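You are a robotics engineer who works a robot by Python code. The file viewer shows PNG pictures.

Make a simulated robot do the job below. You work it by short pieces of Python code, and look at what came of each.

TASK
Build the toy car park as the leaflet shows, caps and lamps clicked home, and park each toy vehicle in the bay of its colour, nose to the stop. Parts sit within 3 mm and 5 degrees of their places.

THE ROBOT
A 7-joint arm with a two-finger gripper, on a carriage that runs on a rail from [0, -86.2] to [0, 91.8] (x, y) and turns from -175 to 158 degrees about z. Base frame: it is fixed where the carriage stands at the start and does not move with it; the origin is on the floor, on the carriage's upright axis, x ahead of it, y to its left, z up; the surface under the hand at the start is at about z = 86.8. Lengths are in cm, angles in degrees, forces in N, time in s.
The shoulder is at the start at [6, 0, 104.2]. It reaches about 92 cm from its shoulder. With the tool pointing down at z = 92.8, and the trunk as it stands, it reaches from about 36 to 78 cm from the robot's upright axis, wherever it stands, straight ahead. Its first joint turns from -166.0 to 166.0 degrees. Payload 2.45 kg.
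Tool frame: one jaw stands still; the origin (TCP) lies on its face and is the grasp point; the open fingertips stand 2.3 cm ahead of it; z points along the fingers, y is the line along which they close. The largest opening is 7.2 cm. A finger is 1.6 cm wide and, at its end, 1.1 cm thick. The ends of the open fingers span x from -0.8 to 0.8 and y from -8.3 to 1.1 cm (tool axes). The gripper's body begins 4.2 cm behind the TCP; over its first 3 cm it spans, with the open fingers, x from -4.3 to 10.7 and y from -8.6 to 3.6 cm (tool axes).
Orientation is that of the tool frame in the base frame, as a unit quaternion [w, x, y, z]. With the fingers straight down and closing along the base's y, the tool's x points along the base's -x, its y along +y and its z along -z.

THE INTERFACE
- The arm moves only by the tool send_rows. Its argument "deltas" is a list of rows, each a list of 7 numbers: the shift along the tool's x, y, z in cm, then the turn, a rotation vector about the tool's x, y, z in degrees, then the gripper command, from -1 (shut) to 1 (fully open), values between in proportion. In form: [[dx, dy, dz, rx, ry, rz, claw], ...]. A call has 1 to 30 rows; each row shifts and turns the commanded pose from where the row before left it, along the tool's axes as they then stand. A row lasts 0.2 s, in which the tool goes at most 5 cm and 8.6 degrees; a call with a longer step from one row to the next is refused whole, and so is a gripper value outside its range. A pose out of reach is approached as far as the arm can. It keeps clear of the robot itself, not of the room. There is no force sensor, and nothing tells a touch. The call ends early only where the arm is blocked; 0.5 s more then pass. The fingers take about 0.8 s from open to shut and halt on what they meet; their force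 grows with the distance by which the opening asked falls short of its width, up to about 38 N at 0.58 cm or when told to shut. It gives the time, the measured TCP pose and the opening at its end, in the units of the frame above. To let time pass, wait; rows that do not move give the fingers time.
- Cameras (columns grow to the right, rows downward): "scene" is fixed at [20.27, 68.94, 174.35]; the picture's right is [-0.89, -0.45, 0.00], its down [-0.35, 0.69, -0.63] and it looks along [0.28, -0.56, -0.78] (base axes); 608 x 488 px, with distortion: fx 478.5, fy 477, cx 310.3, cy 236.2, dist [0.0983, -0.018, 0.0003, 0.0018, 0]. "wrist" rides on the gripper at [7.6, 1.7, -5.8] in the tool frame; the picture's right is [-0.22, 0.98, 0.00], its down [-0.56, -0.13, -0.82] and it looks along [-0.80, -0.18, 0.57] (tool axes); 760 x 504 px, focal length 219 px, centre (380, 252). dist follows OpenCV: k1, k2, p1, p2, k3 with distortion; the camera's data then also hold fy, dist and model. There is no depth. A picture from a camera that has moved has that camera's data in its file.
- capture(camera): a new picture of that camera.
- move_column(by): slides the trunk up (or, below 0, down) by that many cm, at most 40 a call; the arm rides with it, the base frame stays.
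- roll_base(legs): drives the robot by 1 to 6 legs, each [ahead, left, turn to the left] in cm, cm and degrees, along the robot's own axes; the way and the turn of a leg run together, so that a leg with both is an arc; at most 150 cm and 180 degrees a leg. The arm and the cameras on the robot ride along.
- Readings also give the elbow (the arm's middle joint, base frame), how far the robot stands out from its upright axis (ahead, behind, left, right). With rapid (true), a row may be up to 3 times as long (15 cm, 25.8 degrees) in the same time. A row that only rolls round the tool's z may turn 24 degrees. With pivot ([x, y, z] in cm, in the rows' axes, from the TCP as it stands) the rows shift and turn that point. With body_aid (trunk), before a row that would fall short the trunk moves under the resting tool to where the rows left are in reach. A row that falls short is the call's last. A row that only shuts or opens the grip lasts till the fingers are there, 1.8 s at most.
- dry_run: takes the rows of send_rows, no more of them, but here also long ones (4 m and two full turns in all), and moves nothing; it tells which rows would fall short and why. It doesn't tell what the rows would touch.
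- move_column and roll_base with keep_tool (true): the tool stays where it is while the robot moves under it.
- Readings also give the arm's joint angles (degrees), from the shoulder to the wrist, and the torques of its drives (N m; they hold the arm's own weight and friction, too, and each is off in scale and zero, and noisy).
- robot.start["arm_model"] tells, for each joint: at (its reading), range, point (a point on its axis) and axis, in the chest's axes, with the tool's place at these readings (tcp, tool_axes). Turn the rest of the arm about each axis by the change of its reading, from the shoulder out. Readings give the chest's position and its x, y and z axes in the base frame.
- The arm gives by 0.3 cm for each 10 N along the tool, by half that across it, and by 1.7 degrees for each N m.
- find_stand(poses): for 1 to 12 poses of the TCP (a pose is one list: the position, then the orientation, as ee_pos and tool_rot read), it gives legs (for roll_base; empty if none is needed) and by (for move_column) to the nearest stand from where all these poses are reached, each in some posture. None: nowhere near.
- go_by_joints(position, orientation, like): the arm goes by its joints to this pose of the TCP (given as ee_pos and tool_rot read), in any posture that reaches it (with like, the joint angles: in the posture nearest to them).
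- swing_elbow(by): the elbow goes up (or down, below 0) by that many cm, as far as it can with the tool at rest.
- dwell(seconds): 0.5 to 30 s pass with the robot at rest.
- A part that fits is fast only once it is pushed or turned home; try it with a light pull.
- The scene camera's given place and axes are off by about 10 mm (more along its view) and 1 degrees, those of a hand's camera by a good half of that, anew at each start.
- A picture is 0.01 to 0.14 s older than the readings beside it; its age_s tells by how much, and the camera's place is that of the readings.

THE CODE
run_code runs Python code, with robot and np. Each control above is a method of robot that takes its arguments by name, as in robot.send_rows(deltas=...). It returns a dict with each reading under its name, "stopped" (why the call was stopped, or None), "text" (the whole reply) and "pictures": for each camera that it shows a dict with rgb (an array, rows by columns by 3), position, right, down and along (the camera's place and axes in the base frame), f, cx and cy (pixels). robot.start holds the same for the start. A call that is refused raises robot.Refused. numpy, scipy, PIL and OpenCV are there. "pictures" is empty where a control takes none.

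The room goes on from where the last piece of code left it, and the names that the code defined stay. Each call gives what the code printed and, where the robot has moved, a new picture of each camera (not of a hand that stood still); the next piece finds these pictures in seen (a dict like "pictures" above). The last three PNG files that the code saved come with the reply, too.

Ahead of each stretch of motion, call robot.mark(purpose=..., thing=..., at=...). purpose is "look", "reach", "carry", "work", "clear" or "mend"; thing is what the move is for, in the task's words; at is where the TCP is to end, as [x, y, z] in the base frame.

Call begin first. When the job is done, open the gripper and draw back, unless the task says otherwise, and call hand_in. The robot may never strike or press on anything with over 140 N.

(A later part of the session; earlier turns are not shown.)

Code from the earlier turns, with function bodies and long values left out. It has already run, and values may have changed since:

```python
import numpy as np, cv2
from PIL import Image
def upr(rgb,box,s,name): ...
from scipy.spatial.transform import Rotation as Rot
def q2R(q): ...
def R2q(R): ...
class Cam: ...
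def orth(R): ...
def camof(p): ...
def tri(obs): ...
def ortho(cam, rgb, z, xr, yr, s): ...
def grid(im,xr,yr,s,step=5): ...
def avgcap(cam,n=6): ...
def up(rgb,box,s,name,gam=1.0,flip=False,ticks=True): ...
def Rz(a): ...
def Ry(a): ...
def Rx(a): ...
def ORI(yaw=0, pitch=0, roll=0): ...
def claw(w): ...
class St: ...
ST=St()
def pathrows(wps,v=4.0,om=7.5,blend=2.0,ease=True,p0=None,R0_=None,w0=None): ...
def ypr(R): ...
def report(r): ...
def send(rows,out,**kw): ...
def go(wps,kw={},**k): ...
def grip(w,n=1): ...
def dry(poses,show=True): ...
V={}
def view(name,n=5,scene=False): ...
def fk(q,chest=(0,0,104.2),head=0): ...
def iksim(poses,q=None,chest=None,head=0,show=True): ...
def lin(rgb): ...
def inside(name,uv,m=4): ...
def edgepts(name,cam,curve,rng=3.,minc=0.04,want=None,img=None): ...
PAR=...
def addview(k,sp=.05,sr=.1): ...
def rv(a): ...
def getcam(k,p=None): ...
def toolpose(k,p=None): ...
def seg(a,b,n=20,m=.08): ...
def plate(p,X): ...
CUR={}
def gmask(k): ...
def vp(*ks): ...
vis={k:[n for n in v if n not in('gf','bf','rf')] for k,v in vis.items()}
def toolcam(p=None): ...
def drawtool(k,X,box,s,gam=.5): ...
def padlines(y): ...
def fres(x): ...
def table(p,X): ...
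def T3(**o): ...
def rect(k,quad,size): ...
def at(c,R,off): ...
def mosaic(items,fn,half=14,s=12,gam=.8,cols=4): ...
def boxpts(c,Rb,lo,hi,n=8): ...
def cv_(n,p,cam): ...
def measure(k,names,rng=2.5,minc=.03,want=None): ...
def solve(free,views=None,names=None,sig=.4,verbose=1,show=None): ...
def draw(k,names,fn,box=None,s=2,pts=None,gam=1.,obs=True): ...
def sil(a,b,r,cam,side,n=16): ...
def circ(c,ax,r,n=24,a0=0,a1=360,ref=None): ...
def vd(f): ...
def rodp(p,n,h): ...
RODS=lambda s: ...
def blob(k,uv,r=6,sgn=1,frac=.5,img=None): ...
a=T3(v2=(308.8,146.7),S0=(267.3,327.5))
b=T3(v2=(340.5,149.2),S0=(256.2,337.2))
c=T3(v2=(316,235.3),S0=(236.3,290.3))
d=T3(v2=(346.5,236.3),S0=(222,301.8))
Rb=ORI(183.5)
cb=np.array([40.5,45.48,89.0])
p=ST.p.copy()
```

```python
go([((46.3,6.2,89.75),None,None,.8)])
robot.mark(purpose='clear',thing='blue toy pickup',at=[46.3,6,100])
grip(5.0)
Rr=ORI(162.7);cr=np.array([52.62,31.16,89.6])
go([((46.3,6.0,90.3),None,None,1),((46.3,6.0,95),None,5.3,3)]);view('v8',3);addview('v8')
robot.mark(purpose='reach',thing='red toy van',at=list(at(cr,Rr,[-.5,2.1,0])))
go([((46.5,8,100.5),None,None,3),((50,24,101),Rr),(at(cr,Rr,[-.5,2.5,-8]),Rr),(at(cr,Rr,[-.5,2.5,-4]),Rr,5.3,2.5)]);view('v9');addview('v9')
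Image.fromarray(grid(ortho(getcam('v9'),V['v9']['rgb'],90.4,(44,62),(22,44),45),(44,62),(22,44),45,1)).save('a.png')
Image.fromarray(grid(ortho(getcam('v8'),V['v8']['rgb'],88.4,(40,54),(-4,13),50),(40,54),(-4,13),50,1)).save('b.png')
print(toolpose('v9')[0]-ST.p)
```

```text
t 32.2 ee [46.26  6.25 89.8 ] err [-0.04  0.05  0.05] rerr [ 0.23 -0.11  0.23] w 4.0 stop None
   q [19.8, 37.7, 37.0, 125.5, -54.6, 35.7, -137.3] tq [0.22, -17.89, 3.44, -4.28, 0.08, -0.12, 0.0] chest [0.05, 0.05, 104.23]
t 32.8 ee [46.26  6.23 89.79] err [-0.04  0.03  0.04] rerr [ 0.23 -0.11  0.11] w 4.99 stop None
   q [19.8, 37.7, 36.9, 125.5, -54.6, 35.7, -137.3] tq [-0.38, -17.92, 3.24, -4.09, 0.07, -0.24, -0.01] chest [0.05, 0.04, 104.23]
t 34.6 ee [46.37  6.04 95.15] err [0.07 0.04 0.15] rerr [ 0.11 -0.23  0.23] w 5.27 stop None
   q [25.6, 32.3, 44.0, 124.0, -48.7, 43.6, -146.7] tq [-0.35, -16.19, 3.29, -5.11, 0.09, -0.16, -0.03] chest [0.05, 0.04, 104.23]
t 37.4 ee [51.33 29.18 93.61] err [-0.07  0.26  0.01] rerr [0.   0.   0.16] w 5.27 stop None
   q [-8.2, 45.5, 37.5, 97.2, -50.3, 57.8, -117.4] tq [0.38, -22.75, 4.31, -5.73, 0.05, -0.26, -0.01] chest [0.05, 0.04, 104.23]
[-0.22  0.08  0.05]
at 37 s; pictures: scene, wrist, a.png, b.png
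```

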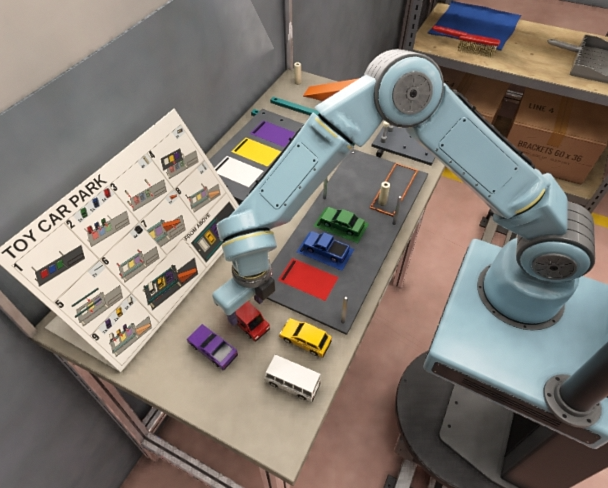

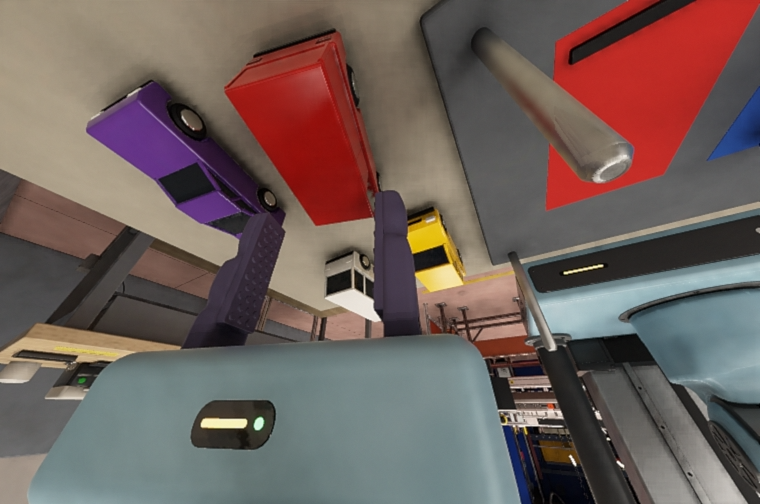

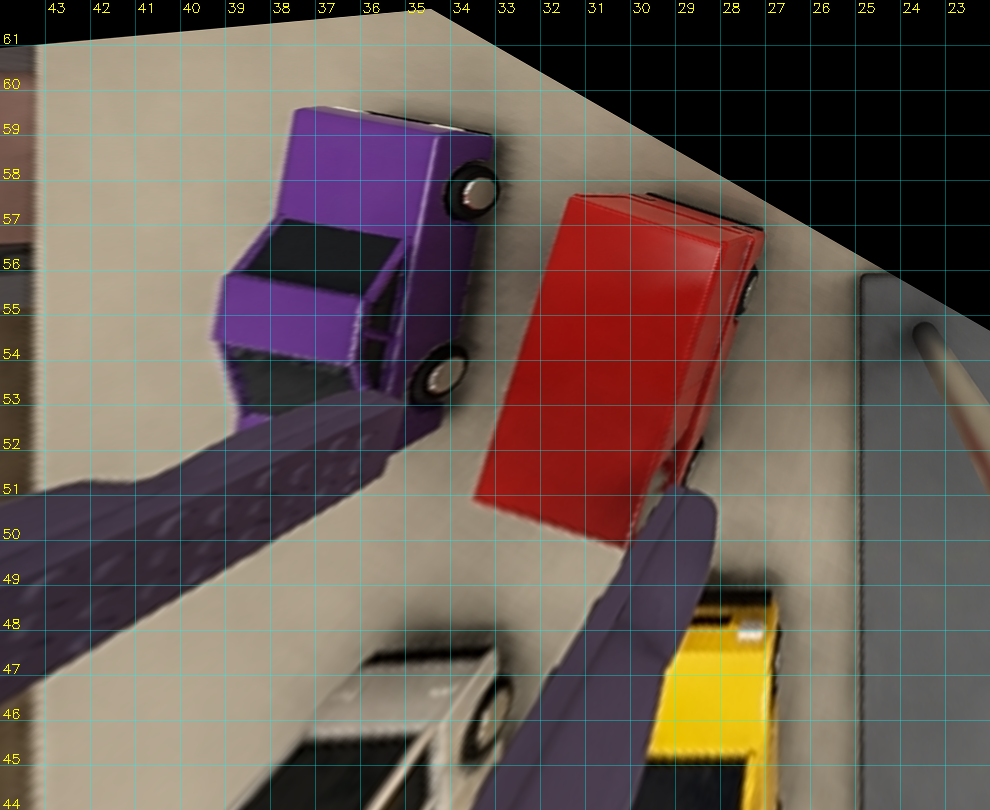

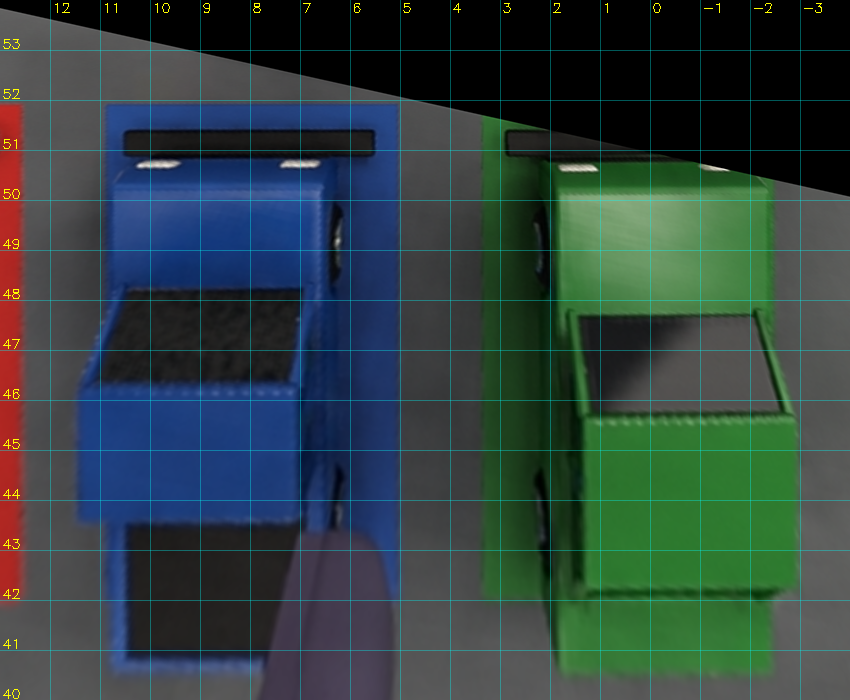

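```python
go([(at(cr,Rr,[-.45,2.45,-1]),Rr,5.2,2.5),(at(cr,Rr,[-.45,2.12,0]),Rr,4.7,1)])
grip(3.5); view('g3');addview('g3');tp,tR=toolpose('g3');print(tp,'nose in tool',tR.T@(np.array([48.195,32.54,87.64])-tp))
robot.mark(purpose='carry',thing='red toy van',at=[46.65,18.78,90.4])
p=ST.p.copy()
go([(p+[0,0,6],None,None,2.5),(p+[-.3,0,11],ORI(158)),((47,20,101.5),ORI(5)),((46.7,18.78,98),ORI(0)),((46.7,18.78,92.5),ORI(0),None,2.5)])
view('v10');addview('v10');vis['v10']=['rn','rl','rr','bn','bl','pl','pf']+RODS('AB')
for _ in range(2): measure('v10',vis['v10'],2.5);solve(vp('v10'),views=['v10'],verbose=_)
print(toolpose('v10')[0])
draw('v10',vis['v10'],'a.png',box=(100,0,600,350),s=3)
```

```text
t 38.9 ee [51.62 29.18 89.76] err [ 0.06 -0.09  0.16] rerr [ 0.11 -0.02  0.05] w 4.66 stop None
   q [-9.8, 49.3, 35.4, 97.3, -51.8, 53.5, -114.0] tq [-0.06, -23.72, 4.52, -5.35, 0.07, -0.19, -0.06] chest [0.05, 0.04, 104.23]
t 40.0 ee [51.63 29.21 89.77] err [ 0.07 -0.06  0.17] rerr [ 0.11 -0.02  0.05] w 4.02 stop None
   q [-9.8, 49.3, 35.4, 97.3, -51.8, 53.5, -114.0] tq [-0.05, -22.45, 3.86, -5.16, 0.03, -0.14, -0.05] chest [0.04, 0.04, 104.24]
[51.37 29.35 89.65] nose in tool [-3.98 -2.11  2.01]
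t 46.4 ee [46.64 18.84 92.36] err [-0.06  0.06 -0.14] rerr [ 0.    0.34 -0.34] w 4.02 stop None
   q [-22.1, 32.3, 3.5, 116.8, -12.4, 36.2, 18.6] tq [-0.49, -20.16, -0.31, -5.15, -0.05, 0.04, 0.0] chest [0.05, 0.04, 104.23]
v10_0=0.06(0.01) v10_1=-0.09(0.01) v10_2=-0.08(0.02) v10_3=-0.14(0.04) v10_4=-0.02(0.07) v10_5=0.03(0.02)
[46.66 18.79 92.42]
at 46 s; pictures: scene, wrist, a.png
```

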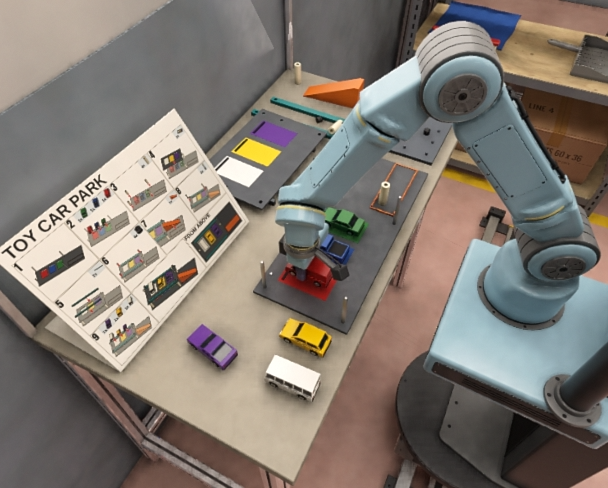

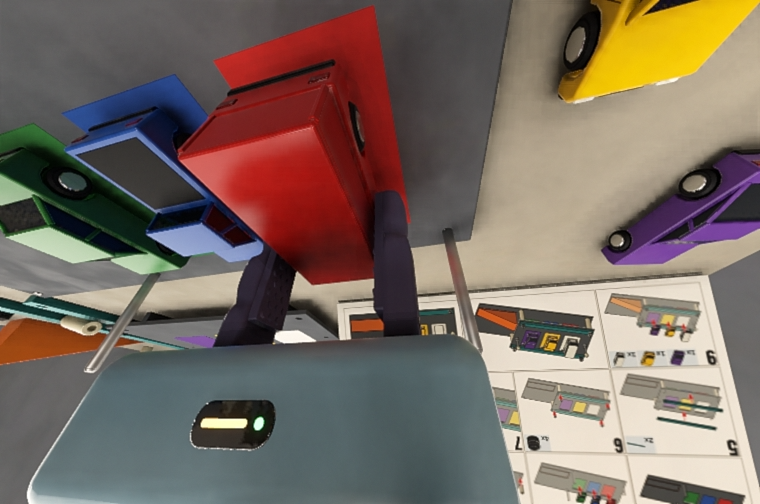

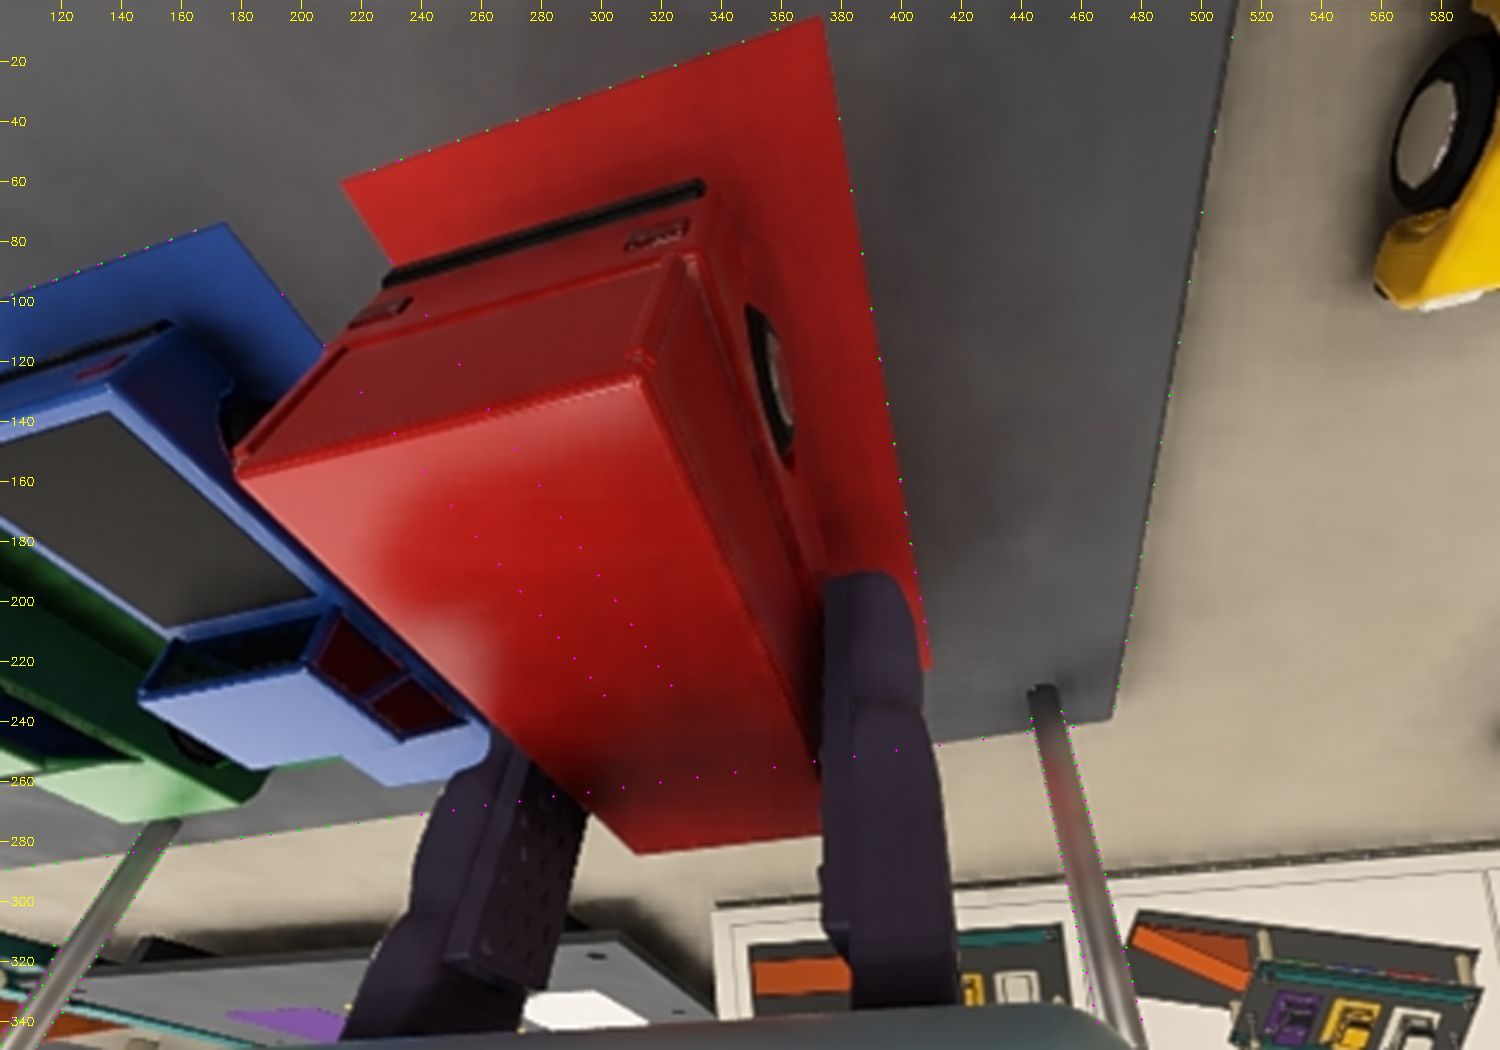

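```python
go([((46.72,18.78,90.38),None,None,1)])
robot.mark(purpose='clear',thing='red toy van',at=[46.7,19,100])
grip(5.0)
go([((46.72,18.98,91),None,None,1),((46.7,18.98,96),None,None,3),((46.2,17.5,100.5),None,4.5,3)]);view('v11',scene=True);addview('v11')
V['S1']=dict(rgb=V['v11']['scene'])
Image.fromarray(grid(ortho(getcam('S1'),V['S1']['rgb'],88.4,(32,57),(-12,27),30),(32,57),(-12,27),30,1)).save('a.png')
mosaic([('v1',(114,120)),('v4',(552,264)),('v5',(537,252)),('S0',(385,185)),('v0',(183,198)),('v1',(54,266)),('S',(385,82)),('S',(383,99)),('v0',(288,273)),('S0',(297,64)),('v0',(293,256)),('v2',(104,338))],'b.png',half=22,s=8)
```

```text
t 47.6 ee [46.62 18.96 90.52] err [-0.1   0.18  0.14] rerr [ 0.11  0.11 -0.34] w 4.02 stop None
   q [-22.4, 34.6, 3.1, 117.2, -11.8, 32.9, 19.8] tq [-0.38, -17.7, -0.35, -3.7, -0.06, 0.03, -0.01] chest [0.04, 0.03, 104.24]
t 48.3 ee [46.52 18.86 90.38] err [-0.2   0.08  0.  ] rerr [ 0.11  0.   -0.34] w 5.01 stop None
   q [-22.6, 34.6, 3.0, 117.4, -11.7, 32.4, 20.1] tq [-0.28, -19.59, -0.07, -4.93, -0.04, 0.13, -0.05] chest [0.05, 0.04, 104.23]
t 49.9 ee [ 46.16  17.43 100.68] err [-0.04 -0.07  0.18] rerr [ 0.11 -0.11 -0.23] w 4.46 stop None
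   q [-19.3, 22.7, 5.4, 115.3, -15.9, 48.7, 14.1] tq [0.13, -16.4, 0.01, -6.56, -0.06, 0.04, -0.09] chest [0.03, 0.04, 104.33]
at 50 s; pictures: scene, wrist, a.png, b.png
```

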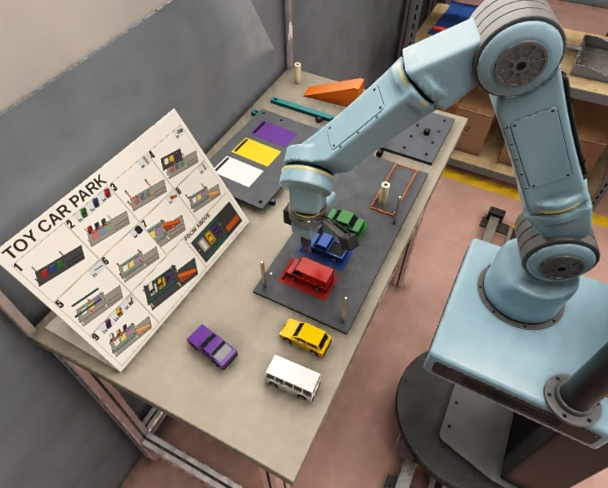

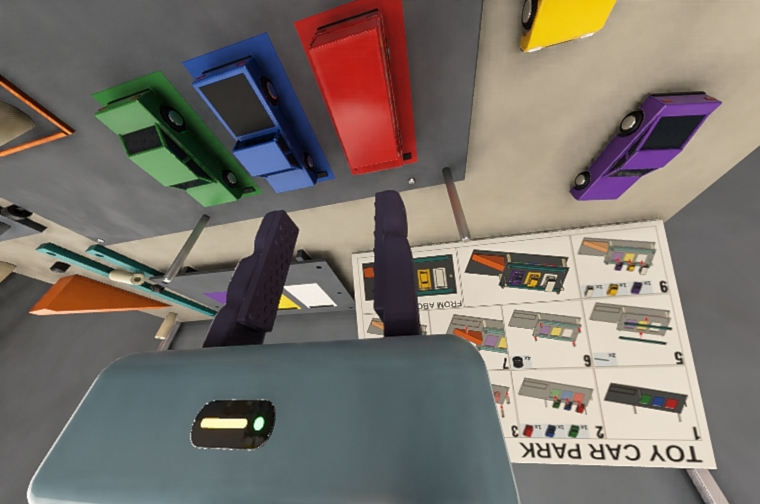

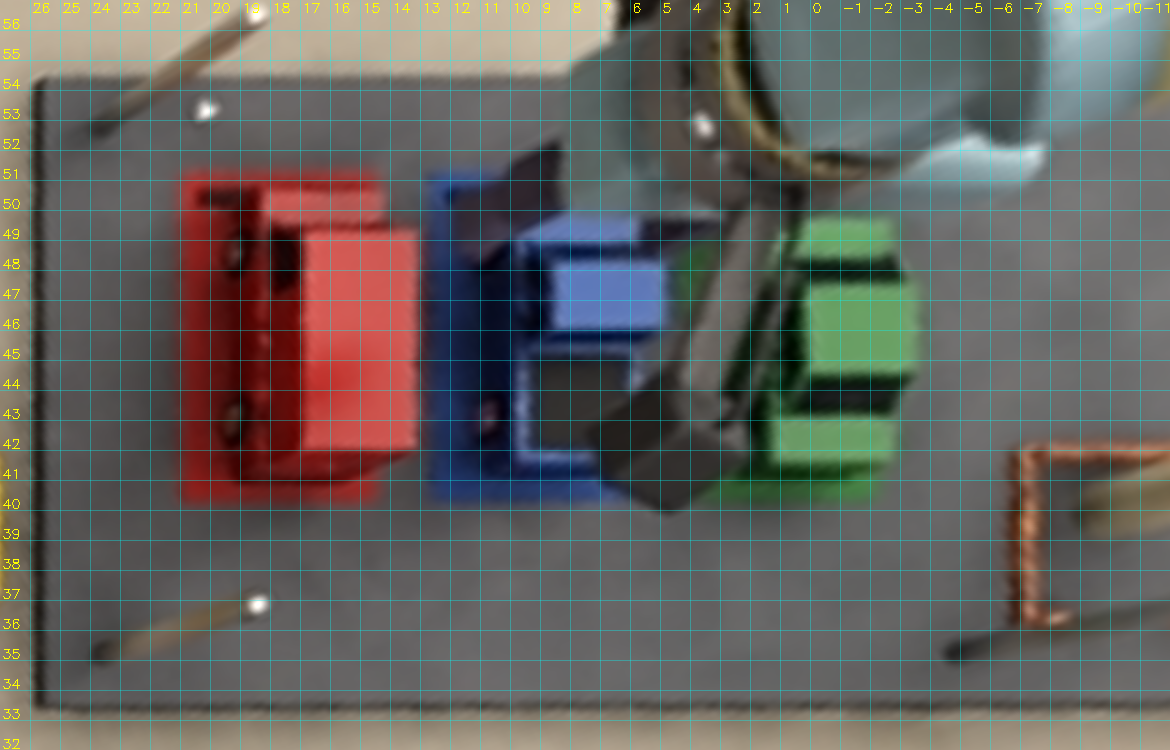

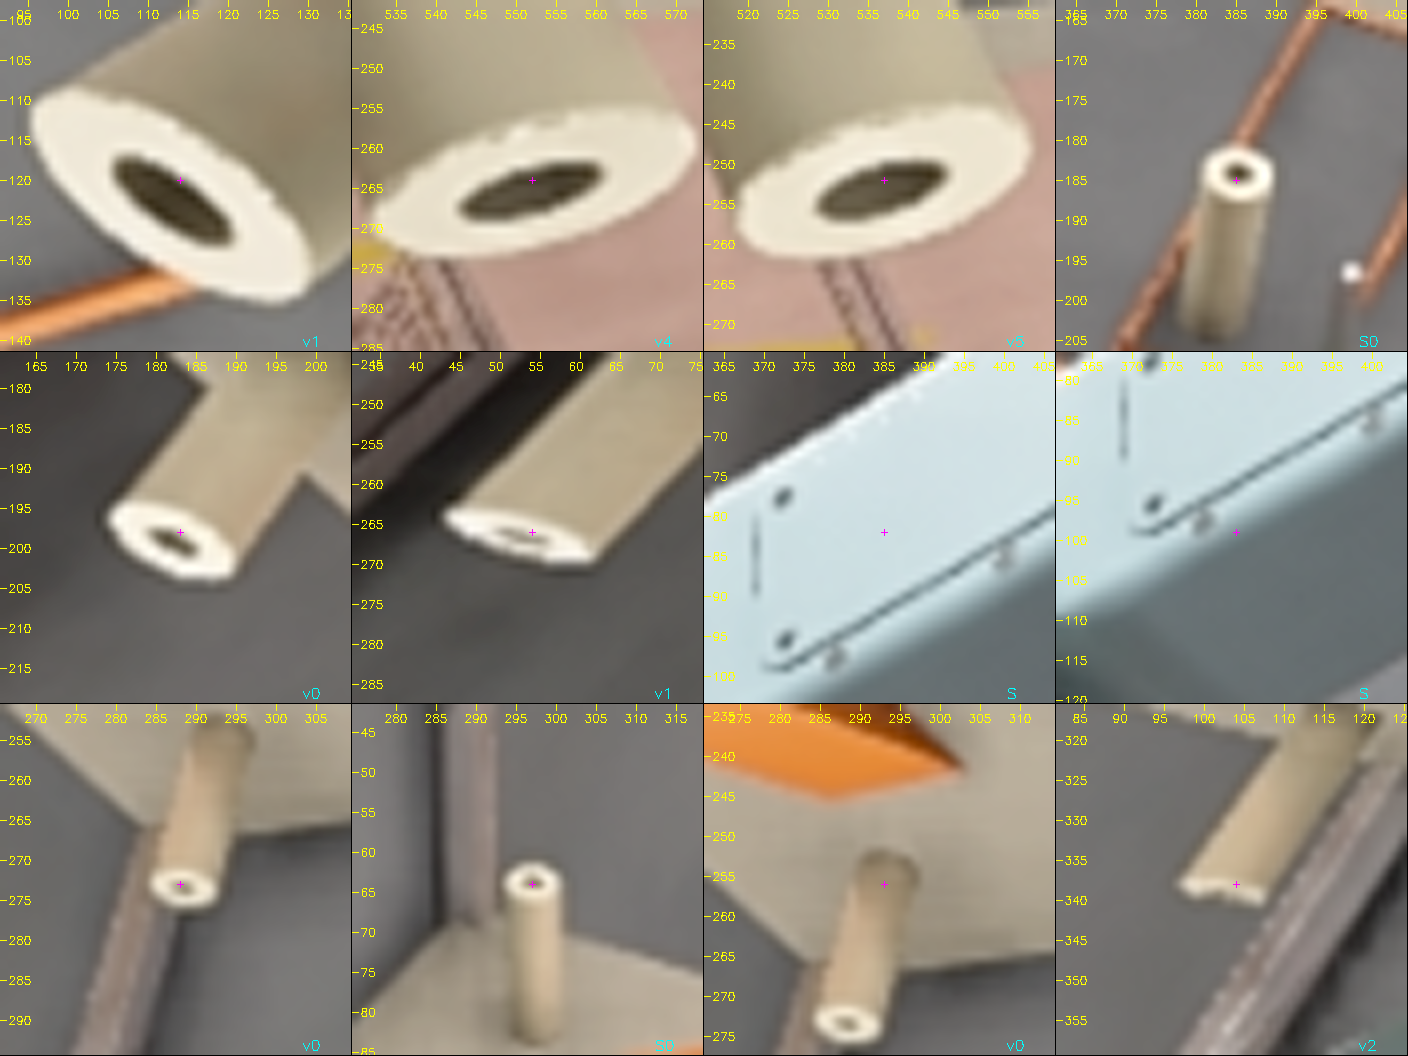

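```python
V['S2']=dict(rgb=V['v2']['scene'])
a=T3(v1=(113.3,122.5),v4=(551.8,265.5),v5=(536.5,253.3),S0=(385.3,184))
b=T3(v0=(182,199),v1=(52.7,266.5));c=T3(v0=(288.5,273.3),S0=(297,63.9),v2=(102.5,338.5))
PAR.update(s1x=a[0],s1y=a[1],s2x=b[0],s2y=b[1],s3x=c[0],s3y=c[1],sL=a[2]-86.8,sro=1.,sri=.45)
def sbase(p,i): return np.array([p['s%dx'%i],p['s%dy'%i],p['pz']-(0 if i==1 else p['pth'])])
for i in(1,2,3):
    CUR['s%do'%i]=lambda p,i=i: circ(sbase(p,i)+[0,0,p['sL']],[0,0,1],p['sro'],32)
    CUR['s%di'%i]=lambda p,i=i: circ(sbase(p,i)+[0,0,p['sL']],[0,0,1],p['sri'],24)
    for sd in(1,-1): CUR['s%ds%d'%(i,sd>0)]=vd(lambda p,cam,i=i,sd=sd: sil(sbase(p,i)+[0,0,1],sbase(p,i)+[0,0,p['sL']-.5],p['sro'],cam,sd,16))
SL=lambda i:['s%d%s'%(i,e) for e in('o','i','s0','s1')]
for _ in range(2):
    for k in('v1','v4','v5'): measure(k,SL(1),1.5)
    for k in('v0','v1'): measure(k,['s2o','s2s0','s2s1'],1.5)
    for k in('v0','v2','S2'): measure(k,['s3s0','s3s1'],1.5)
    measure('S2',['s2s0','s2s1'],1.5);measure('v0',['s3o'],1.2)
    solve(['s1x','s1y','s2x','s2y','s3x','s3y','sL','sro','sri'],names=SL(1)+SL(2)+SL(3),verbose=2*_)
up(V['v0']['rgb'],(285,175,345,225),16,'a.png');up(V['v1']['rgb'],(160,235,220,275),16,'b.png');up(V['S0']['rgb'],(310,110,360,145),20,'c.png')
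```

```text
[ 40.35 -11.17  93.04] [array([0.1, 0.8]), array([-0.3, -0.2]), array([-0., -0.]), array([0.1, 0.1])]
[ 55.93 -50.61  92.18] [array([0.3, 0.3]), array([-0.4, -0.2])]
[ 82.53 -47.32  92.08] [array([ 0., -0.]), array([ 0.1, -0. ]), array([0.1, 0. ])]
s1x=40.33(0.00) s1y=-11.19(0.00) s2x=55.95(0.02) s2y=-50.57(0.04) s3x=82.47(0.04) s3y=-47.27(0.05) sL=6.22(0.01) sro=1.00(0.00) sri=0.42(0.01)
  v1 s1o:0.1/32 s1i:0.0/24 s1s0:0.1/15 s1s1:-0.1/16 s2o:-0.2/30 s2s0:0.5/15 s2s1:0.1/16
  v4 s1o:-0.1/32 s1i:-0.2/24 s1s0:0.0/12 s1s1:0.2/12
  v5 s1o:0.2/32 s1i:-0.0/24 s1s0:-0.0/16 s1s1:0.1/15
  v0 s2o:-0.0/28 s2s0:-0.2/13 s2s1:-0.4/13 s3s0:-0.0/11 s3s1:0.0/16 s3o:-0.2/32
  v2 s3s0:-0.0/15 s3s1:0.1/16
  S2 s3s0:-0.4/3 s3s1:0.0/16 s2s0:0.3/16 s2s1:0.1/15
at 50 s; pictures: a.png, b.png, c.png
```

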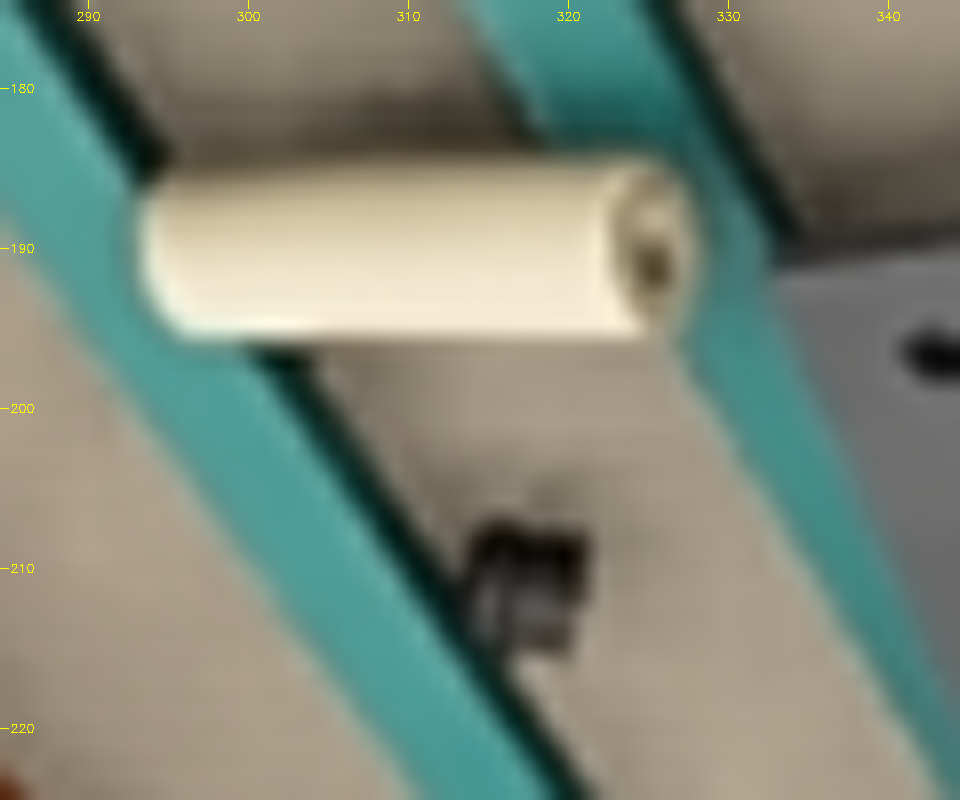

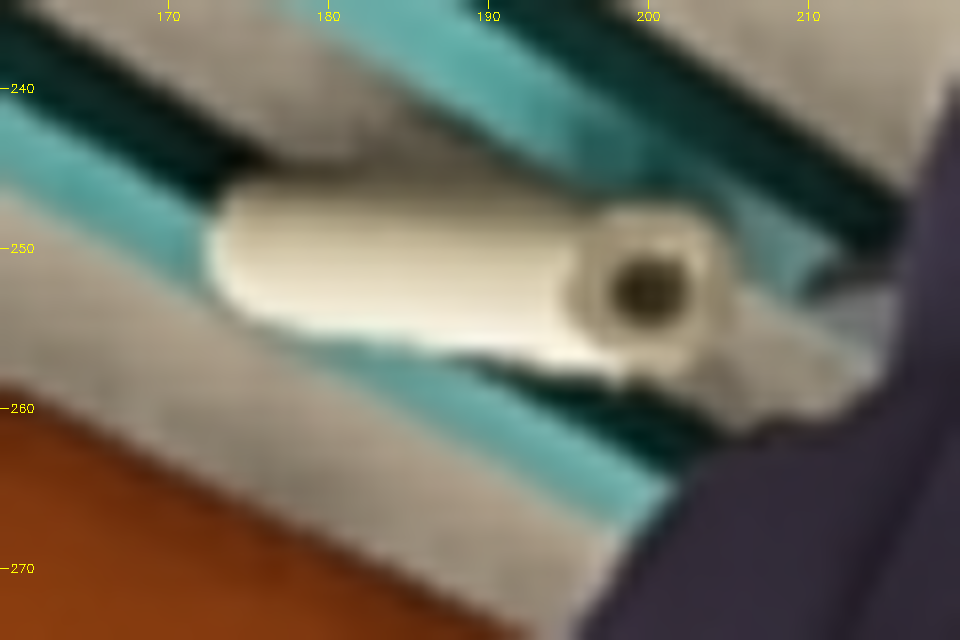

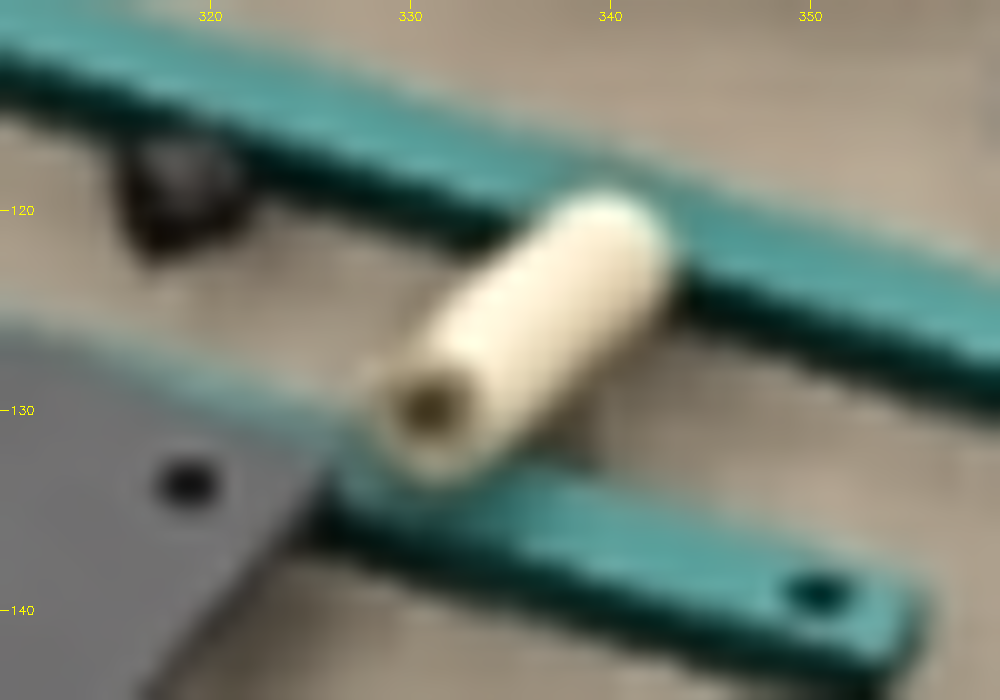

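```python
iksim([((40.33,-10,100),ORI(0)),((40.33,-10.2,93),ORI(0)),((35.45,-5.2,103),ORI(0)),((35.45,-5.2,93),ORI(0)),((35.45,23.8,103),ORI(0)),((35.45,23.8,93),ORI(0)),((56,-49.6,100),ORI(0)),((56,-49.6,92.3),ORI(0)),((53.4,23.8,103),ORI(0)),((53.4,23.8,93),ORI(0)),((60,-31,100),ORI(80,-45)),((60,-31,88.5),ORI(80,-45)),((52.5,-6.2,103),ORI(80,45)),((52.5,-6.2,92),ORI(80,45))])
dry([((40.33,-10.2,93),ORI(0)),((35.45,-5.2,103),ORI(0)),((35.45,-5.2,93),ORI(0)),((35.45,23.8,93),ORI(0)),((56,-49.6,100),ORI(0)),((56,-49.6,92.3),ORI(0))])
for pt in(15,25,35):
    print(pt,robot.find_stand(poses=[[82.5,-46.3,92,*R2q(ORI(0,pt))],[82.5,-46.3,100,*R2q(ORI(0,pt))]])['text'])
```

```text
[ 40.33 -10.   100.  ] [ 0. -0.  0.] q [ 16.  15.  -1. 130. -10.  40. -27.] elb [ 20.  -4. 143.] err 0.0 
[ 40.33 -10.2   93.  ] [ 0. -0.  0.] q [ 16.  24.  -1. 134.  -6.  25. -24.] elb [ 25.  -6. 140.] err 0.0 
[ 35.45  -5.2  103.  ] [ 0. -0.  0.] q [ 10.   5.   0. 138. -11.  44. -21.] elb [ 13.  -1. 144.] err 0.0 
[35.45 -5.2  93.  ] [ 0. -0.  0.] q [ 10.  20.   0. 144.  -5.  18. -15.] elb [ 23.  -3. 141.] err 0.0 
[ 35.45  23.8  103.  ] [ 0. -0.  0.] q [-34.  14.   6. 125. -15.  49.  28.] elb [ 17.   8. 143.] err 0.0 
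[35.45 23.8  93.  ] [ 0. -0.  0.] q [-35.  26.   4. 130. -12.  28.  36.] elb [ 23.  13. 139.] err 0.0 
[ 56.  -49.6 100. ] [ 0. -0.  0.] q [ 46.  63.   2.  36. -32.  97. -73.] elb [ 33. -27. 120.] err 0.0 
[ 56.  -49.6  92.3] [ 0. -0.  0.] q [ 46.  66.   4.  44. -28.  84. -67.] elb [ 33. -28. 118.] err 0.0 
[ 53.4  23.8 103. ] [ 0. -0.  0.] q [-21.  32.   9.  94. -23.  64.  14.] elb [ 29.   9. 137.] err 0.0 
[53.4 23.8 93. ] [ 0. -0.  0.] q [-21.  40.   8.  99. -20.  48.  20.] elb [ 33.  11. 133.] err 0.0 
[ 60. -31. 100.] [ 80. -45.  -0.] q [ 15.  45.  -5.  84. -70.  66. -84.] elb [ 36.  -9. 130.] err 0.0 
[ 60.  -31.   88.5] [ 80. -45.  -0.] q [ 15.  56.  -5.  85. -73.  58. -70.] elb [ 40.  -9. 124.] err 0.0 
[ 52.5  -6.2 103. ] [80. 45.  0.] q [  63.   44.   59.  108.   -4.   56. -115.] elb [ 23. -25. 132.] err 0.0 
[52.5 -6.2 92. ] [80. 45.  0.] q [  59.   55.   52.  111.   -5.   42. -116.] elb [ 27. -28. 125.] err 0.0 
every row is in reach
15 legs: None
by: None
25 legs: None
by: None
35 legs: [[-0.01, -37.51, 0.0]]
by: 0.0
at 50 s; pictures: scene, wrist
```

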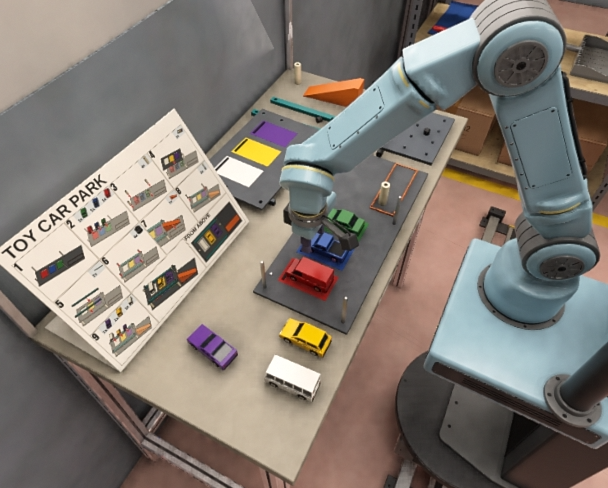

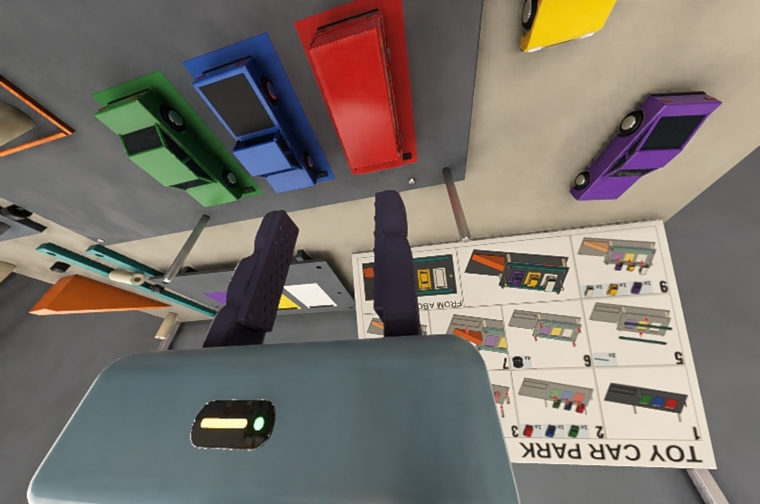

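```python
def refine(k,names,rng=2.5,n=2):
    if '%s_0'%k not in PAR: addview(k,.08,.12)
    vis[k]=list(names)
    for _ in range(n): measure(k,names,rng if _==0 else 2);solve(vp(k),views=[k],names=names,verbose=(_==n-1))
    tp,tR=toolpose(k);print(k,'TCP',tp,'-cmd',tp-V[k]['cp'],'rot',Rot.from_matrix(tR@V[k]['cR'].T).as_rotvec(degrees=True));return tp,tR
s1=np.array([40.33,-11.19,92.8])
robot.mark(purpose='reach',thing='pillar',at=list(s1+[0,1,0]))
go([((41,-7,100),None,3.2),(s1+[0,1.4,4.5],None,3.0,2.5)]);view('v12');addview('v12',.08,.12)
draw('v12',SL(1)+['pf','pr','gr','gf']+RODS('A'),'a.png',box=(100,0,700,350),s=2.5)
```

```text
t 52.2 ee [40.13 -9.76 97.32] err [-0.2   0.03  0.02] rerr [ 0.23  0.   -0.11] w 2.99 stop None
   q [15.6, 17.9, -0.5, 132.4, -8.1, 34.4, -25.5] tq [-0.52, -14.72, -0.59, -5.44, -0.14, -0.01, -0.01] chest [0.06, 0.03, 104.33]
at 52 s; pictures: scene, wrist, a.png
```

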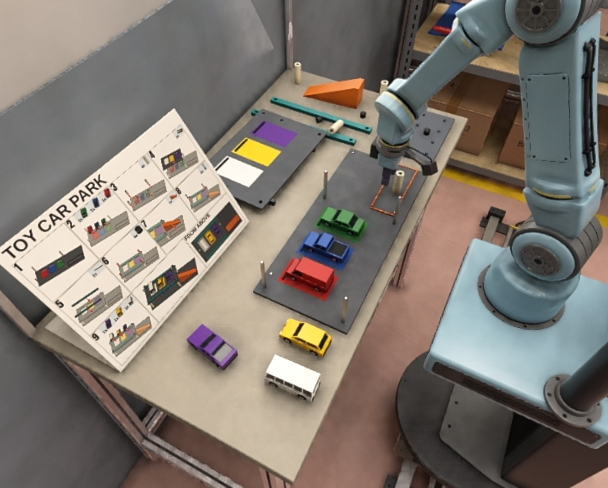

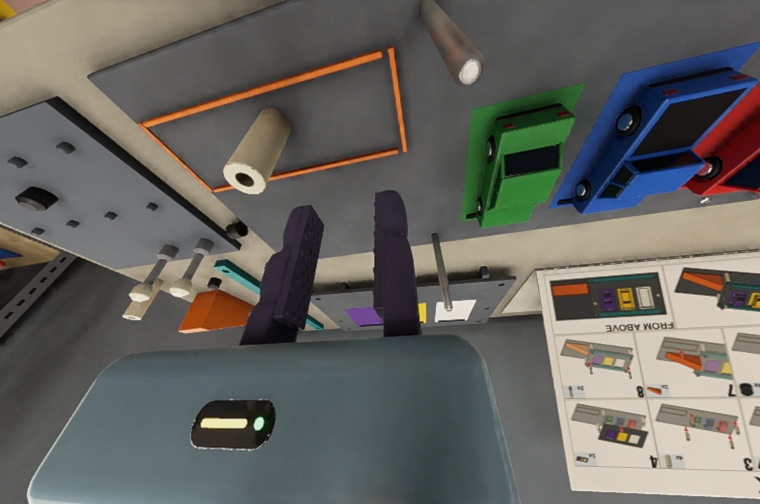

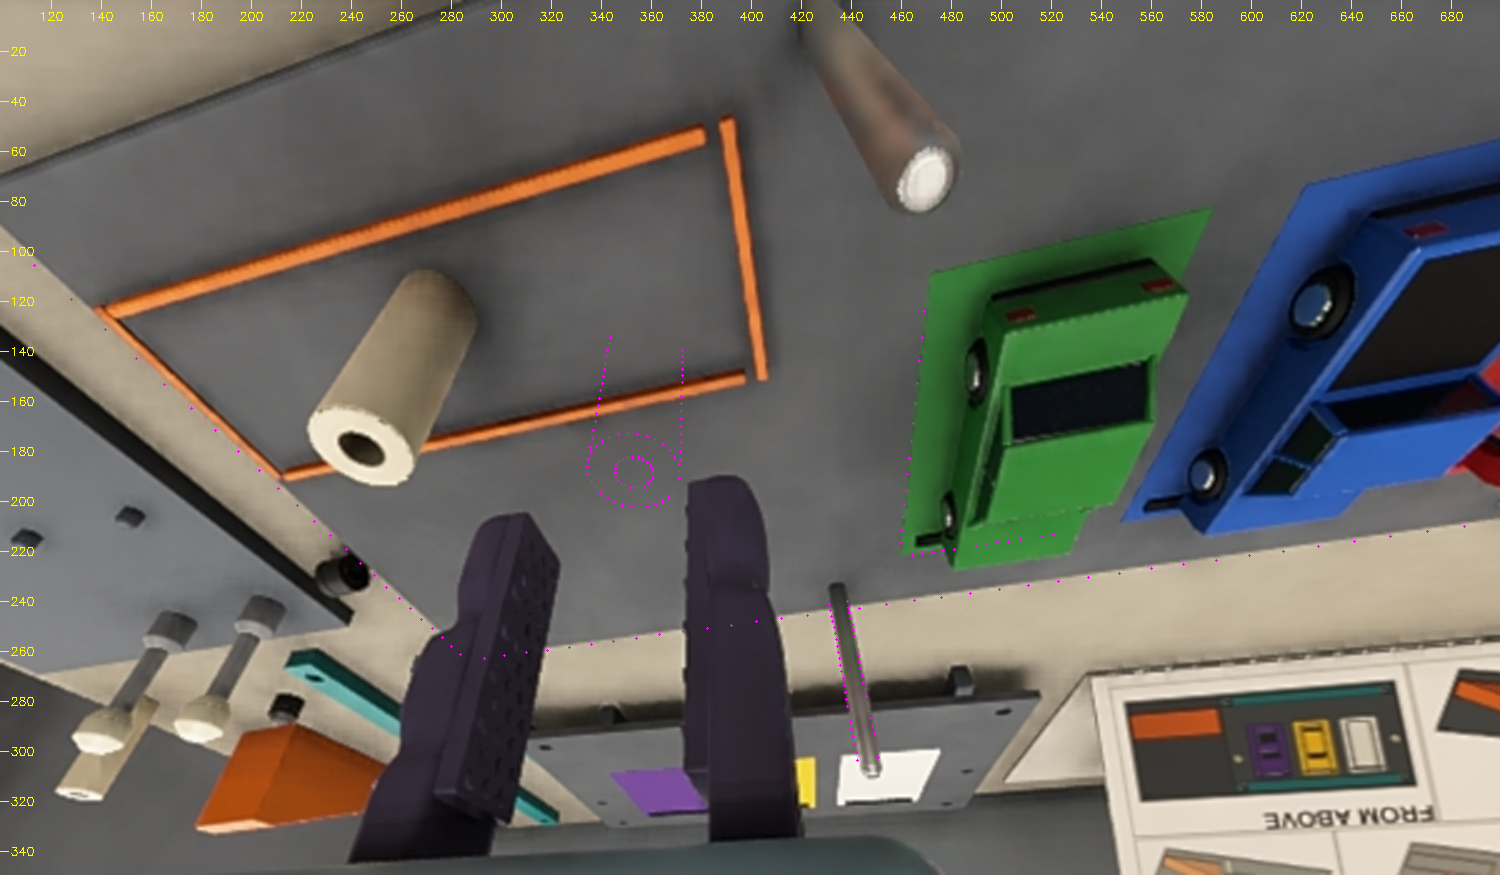

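```python
refine('v12',['pf','gr','gn','bn','br']+RODS('AC'))
X=getcam('v12').onz(np.array([244,179.]),93.03);print(X)
PAR['s1x'],PAR['s1y']=X[:2]
for _ in range(2): measure('v12',SL(1),2.5);solve(['s1x','s1y'],views=['v12'],names=SL(1),verbose=2*_)
V['S3']=dict(rgb=avgcap('scene',6)['rgb'])
d=np.abs(V['S3']['rgb'].astype(int)-V['S0']['rgb']).max(2)
Image.fromarray(np.hstack([up(V['S3']['rgb'],(200,40,480,260),2.7,None),up(np.dstack([np.clip(d*4,0,255).astype(np.uint8)]*3),(200,40,480,260),2.7,None)])).save('a.png')
print(getcam('S3').proj([PAR['s1x'],PAR['s1y'],93.03]))
```

```text
v12_0=0.04(0.02) v12_1=-0.06(0.01) v12_2=0.04(0.03) v12_3=0.03(0.05) v12_4=-0.14(0.07) v12_5=0.05(0.02)
v12 TCP [40.22 -9.84 97.23] -cmd [-0.11 -0.05 -0.07] rot [ 0.13 -0.11 -0.02]
[ 38.53 -16.68  93.03]
s1x=38.56(0.01) s1y=-16.68(0.01)
  v12 s1o:0.3/32 s1i:-0.2/24 s1s0:-0.0/15 s1s1:-0.0/16
[401.11 172.  ]
at 52 s; pictures: a.png
```

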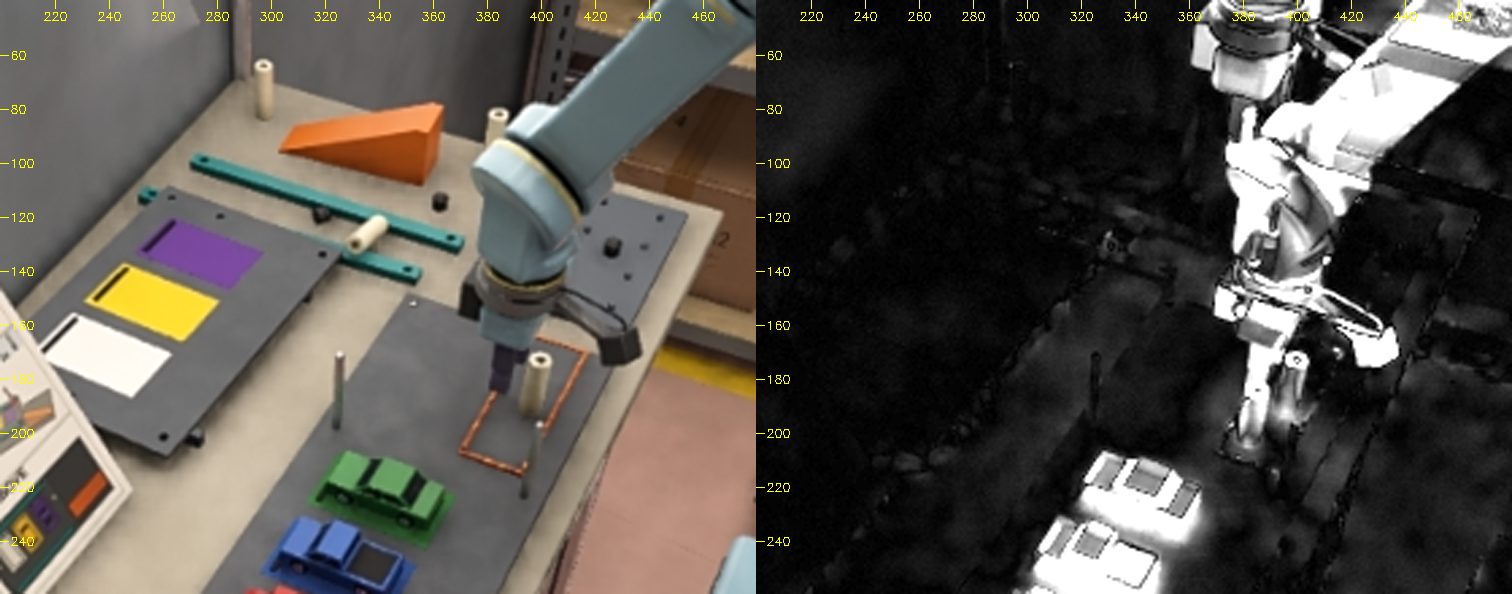

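```python
s1=np.array([38.56,-16.68,92.8])
robot.mark(purpose='reach',thing='pillar',at=list(s1+[0,1,0]))
go([(s1+[0.1,1.5,4.2],None,3.0,3),(s1+[0.08,1.45,3.0],None,3.0,1.5)]);view('v13')
refine('v13',['pf','gr','gn']+RODS('A'))
for _ in range(2): measure('v13',SL(1),3);solve(['s1x','s1y'],views=['v13'],names=SL(1),verbose=2*_)
draw('v13',SL(1)+vis['v13'],'a.png',box=(100,0,700,350),s=2.5)
```

```text
t 53.4 ee [ 38.31 -15.16  95.77] err [-0.33  0.07 -0.03] rerr [ 0.23  0.   -0.11] w 2.99 stop None
   q [24.2, 20.1, -1.2, 132.7, -6.8, 31.5, -34.3] tq [-0.59, -14.93, -0.7, -4.81, -0.09, -0.17, -0.01] chest [0.05, 0.04, 104.33]
v13_0=0.06(0.03) v13_1=-0.04(0.04) v13_2=0.03(0.04) v13_3=-0.00(0.07) v13_4=-0.03(0.08) v13_5=-0.06(0.08)
v13 TCP [ 38.45 -15.2   95.76] -cmd [-0.19  0.03 -0.04] rot [ 0.09 -0.23 -0.15]
s1x=38.47(0.01) s1y=-16.78(0.01)
  v13 s1o:0.7/31 s1i:-0.3/24 s1s0:-0.0/14 s1s1:0.0/16
at 53 s; pictures: scene, wrist, a.png
```

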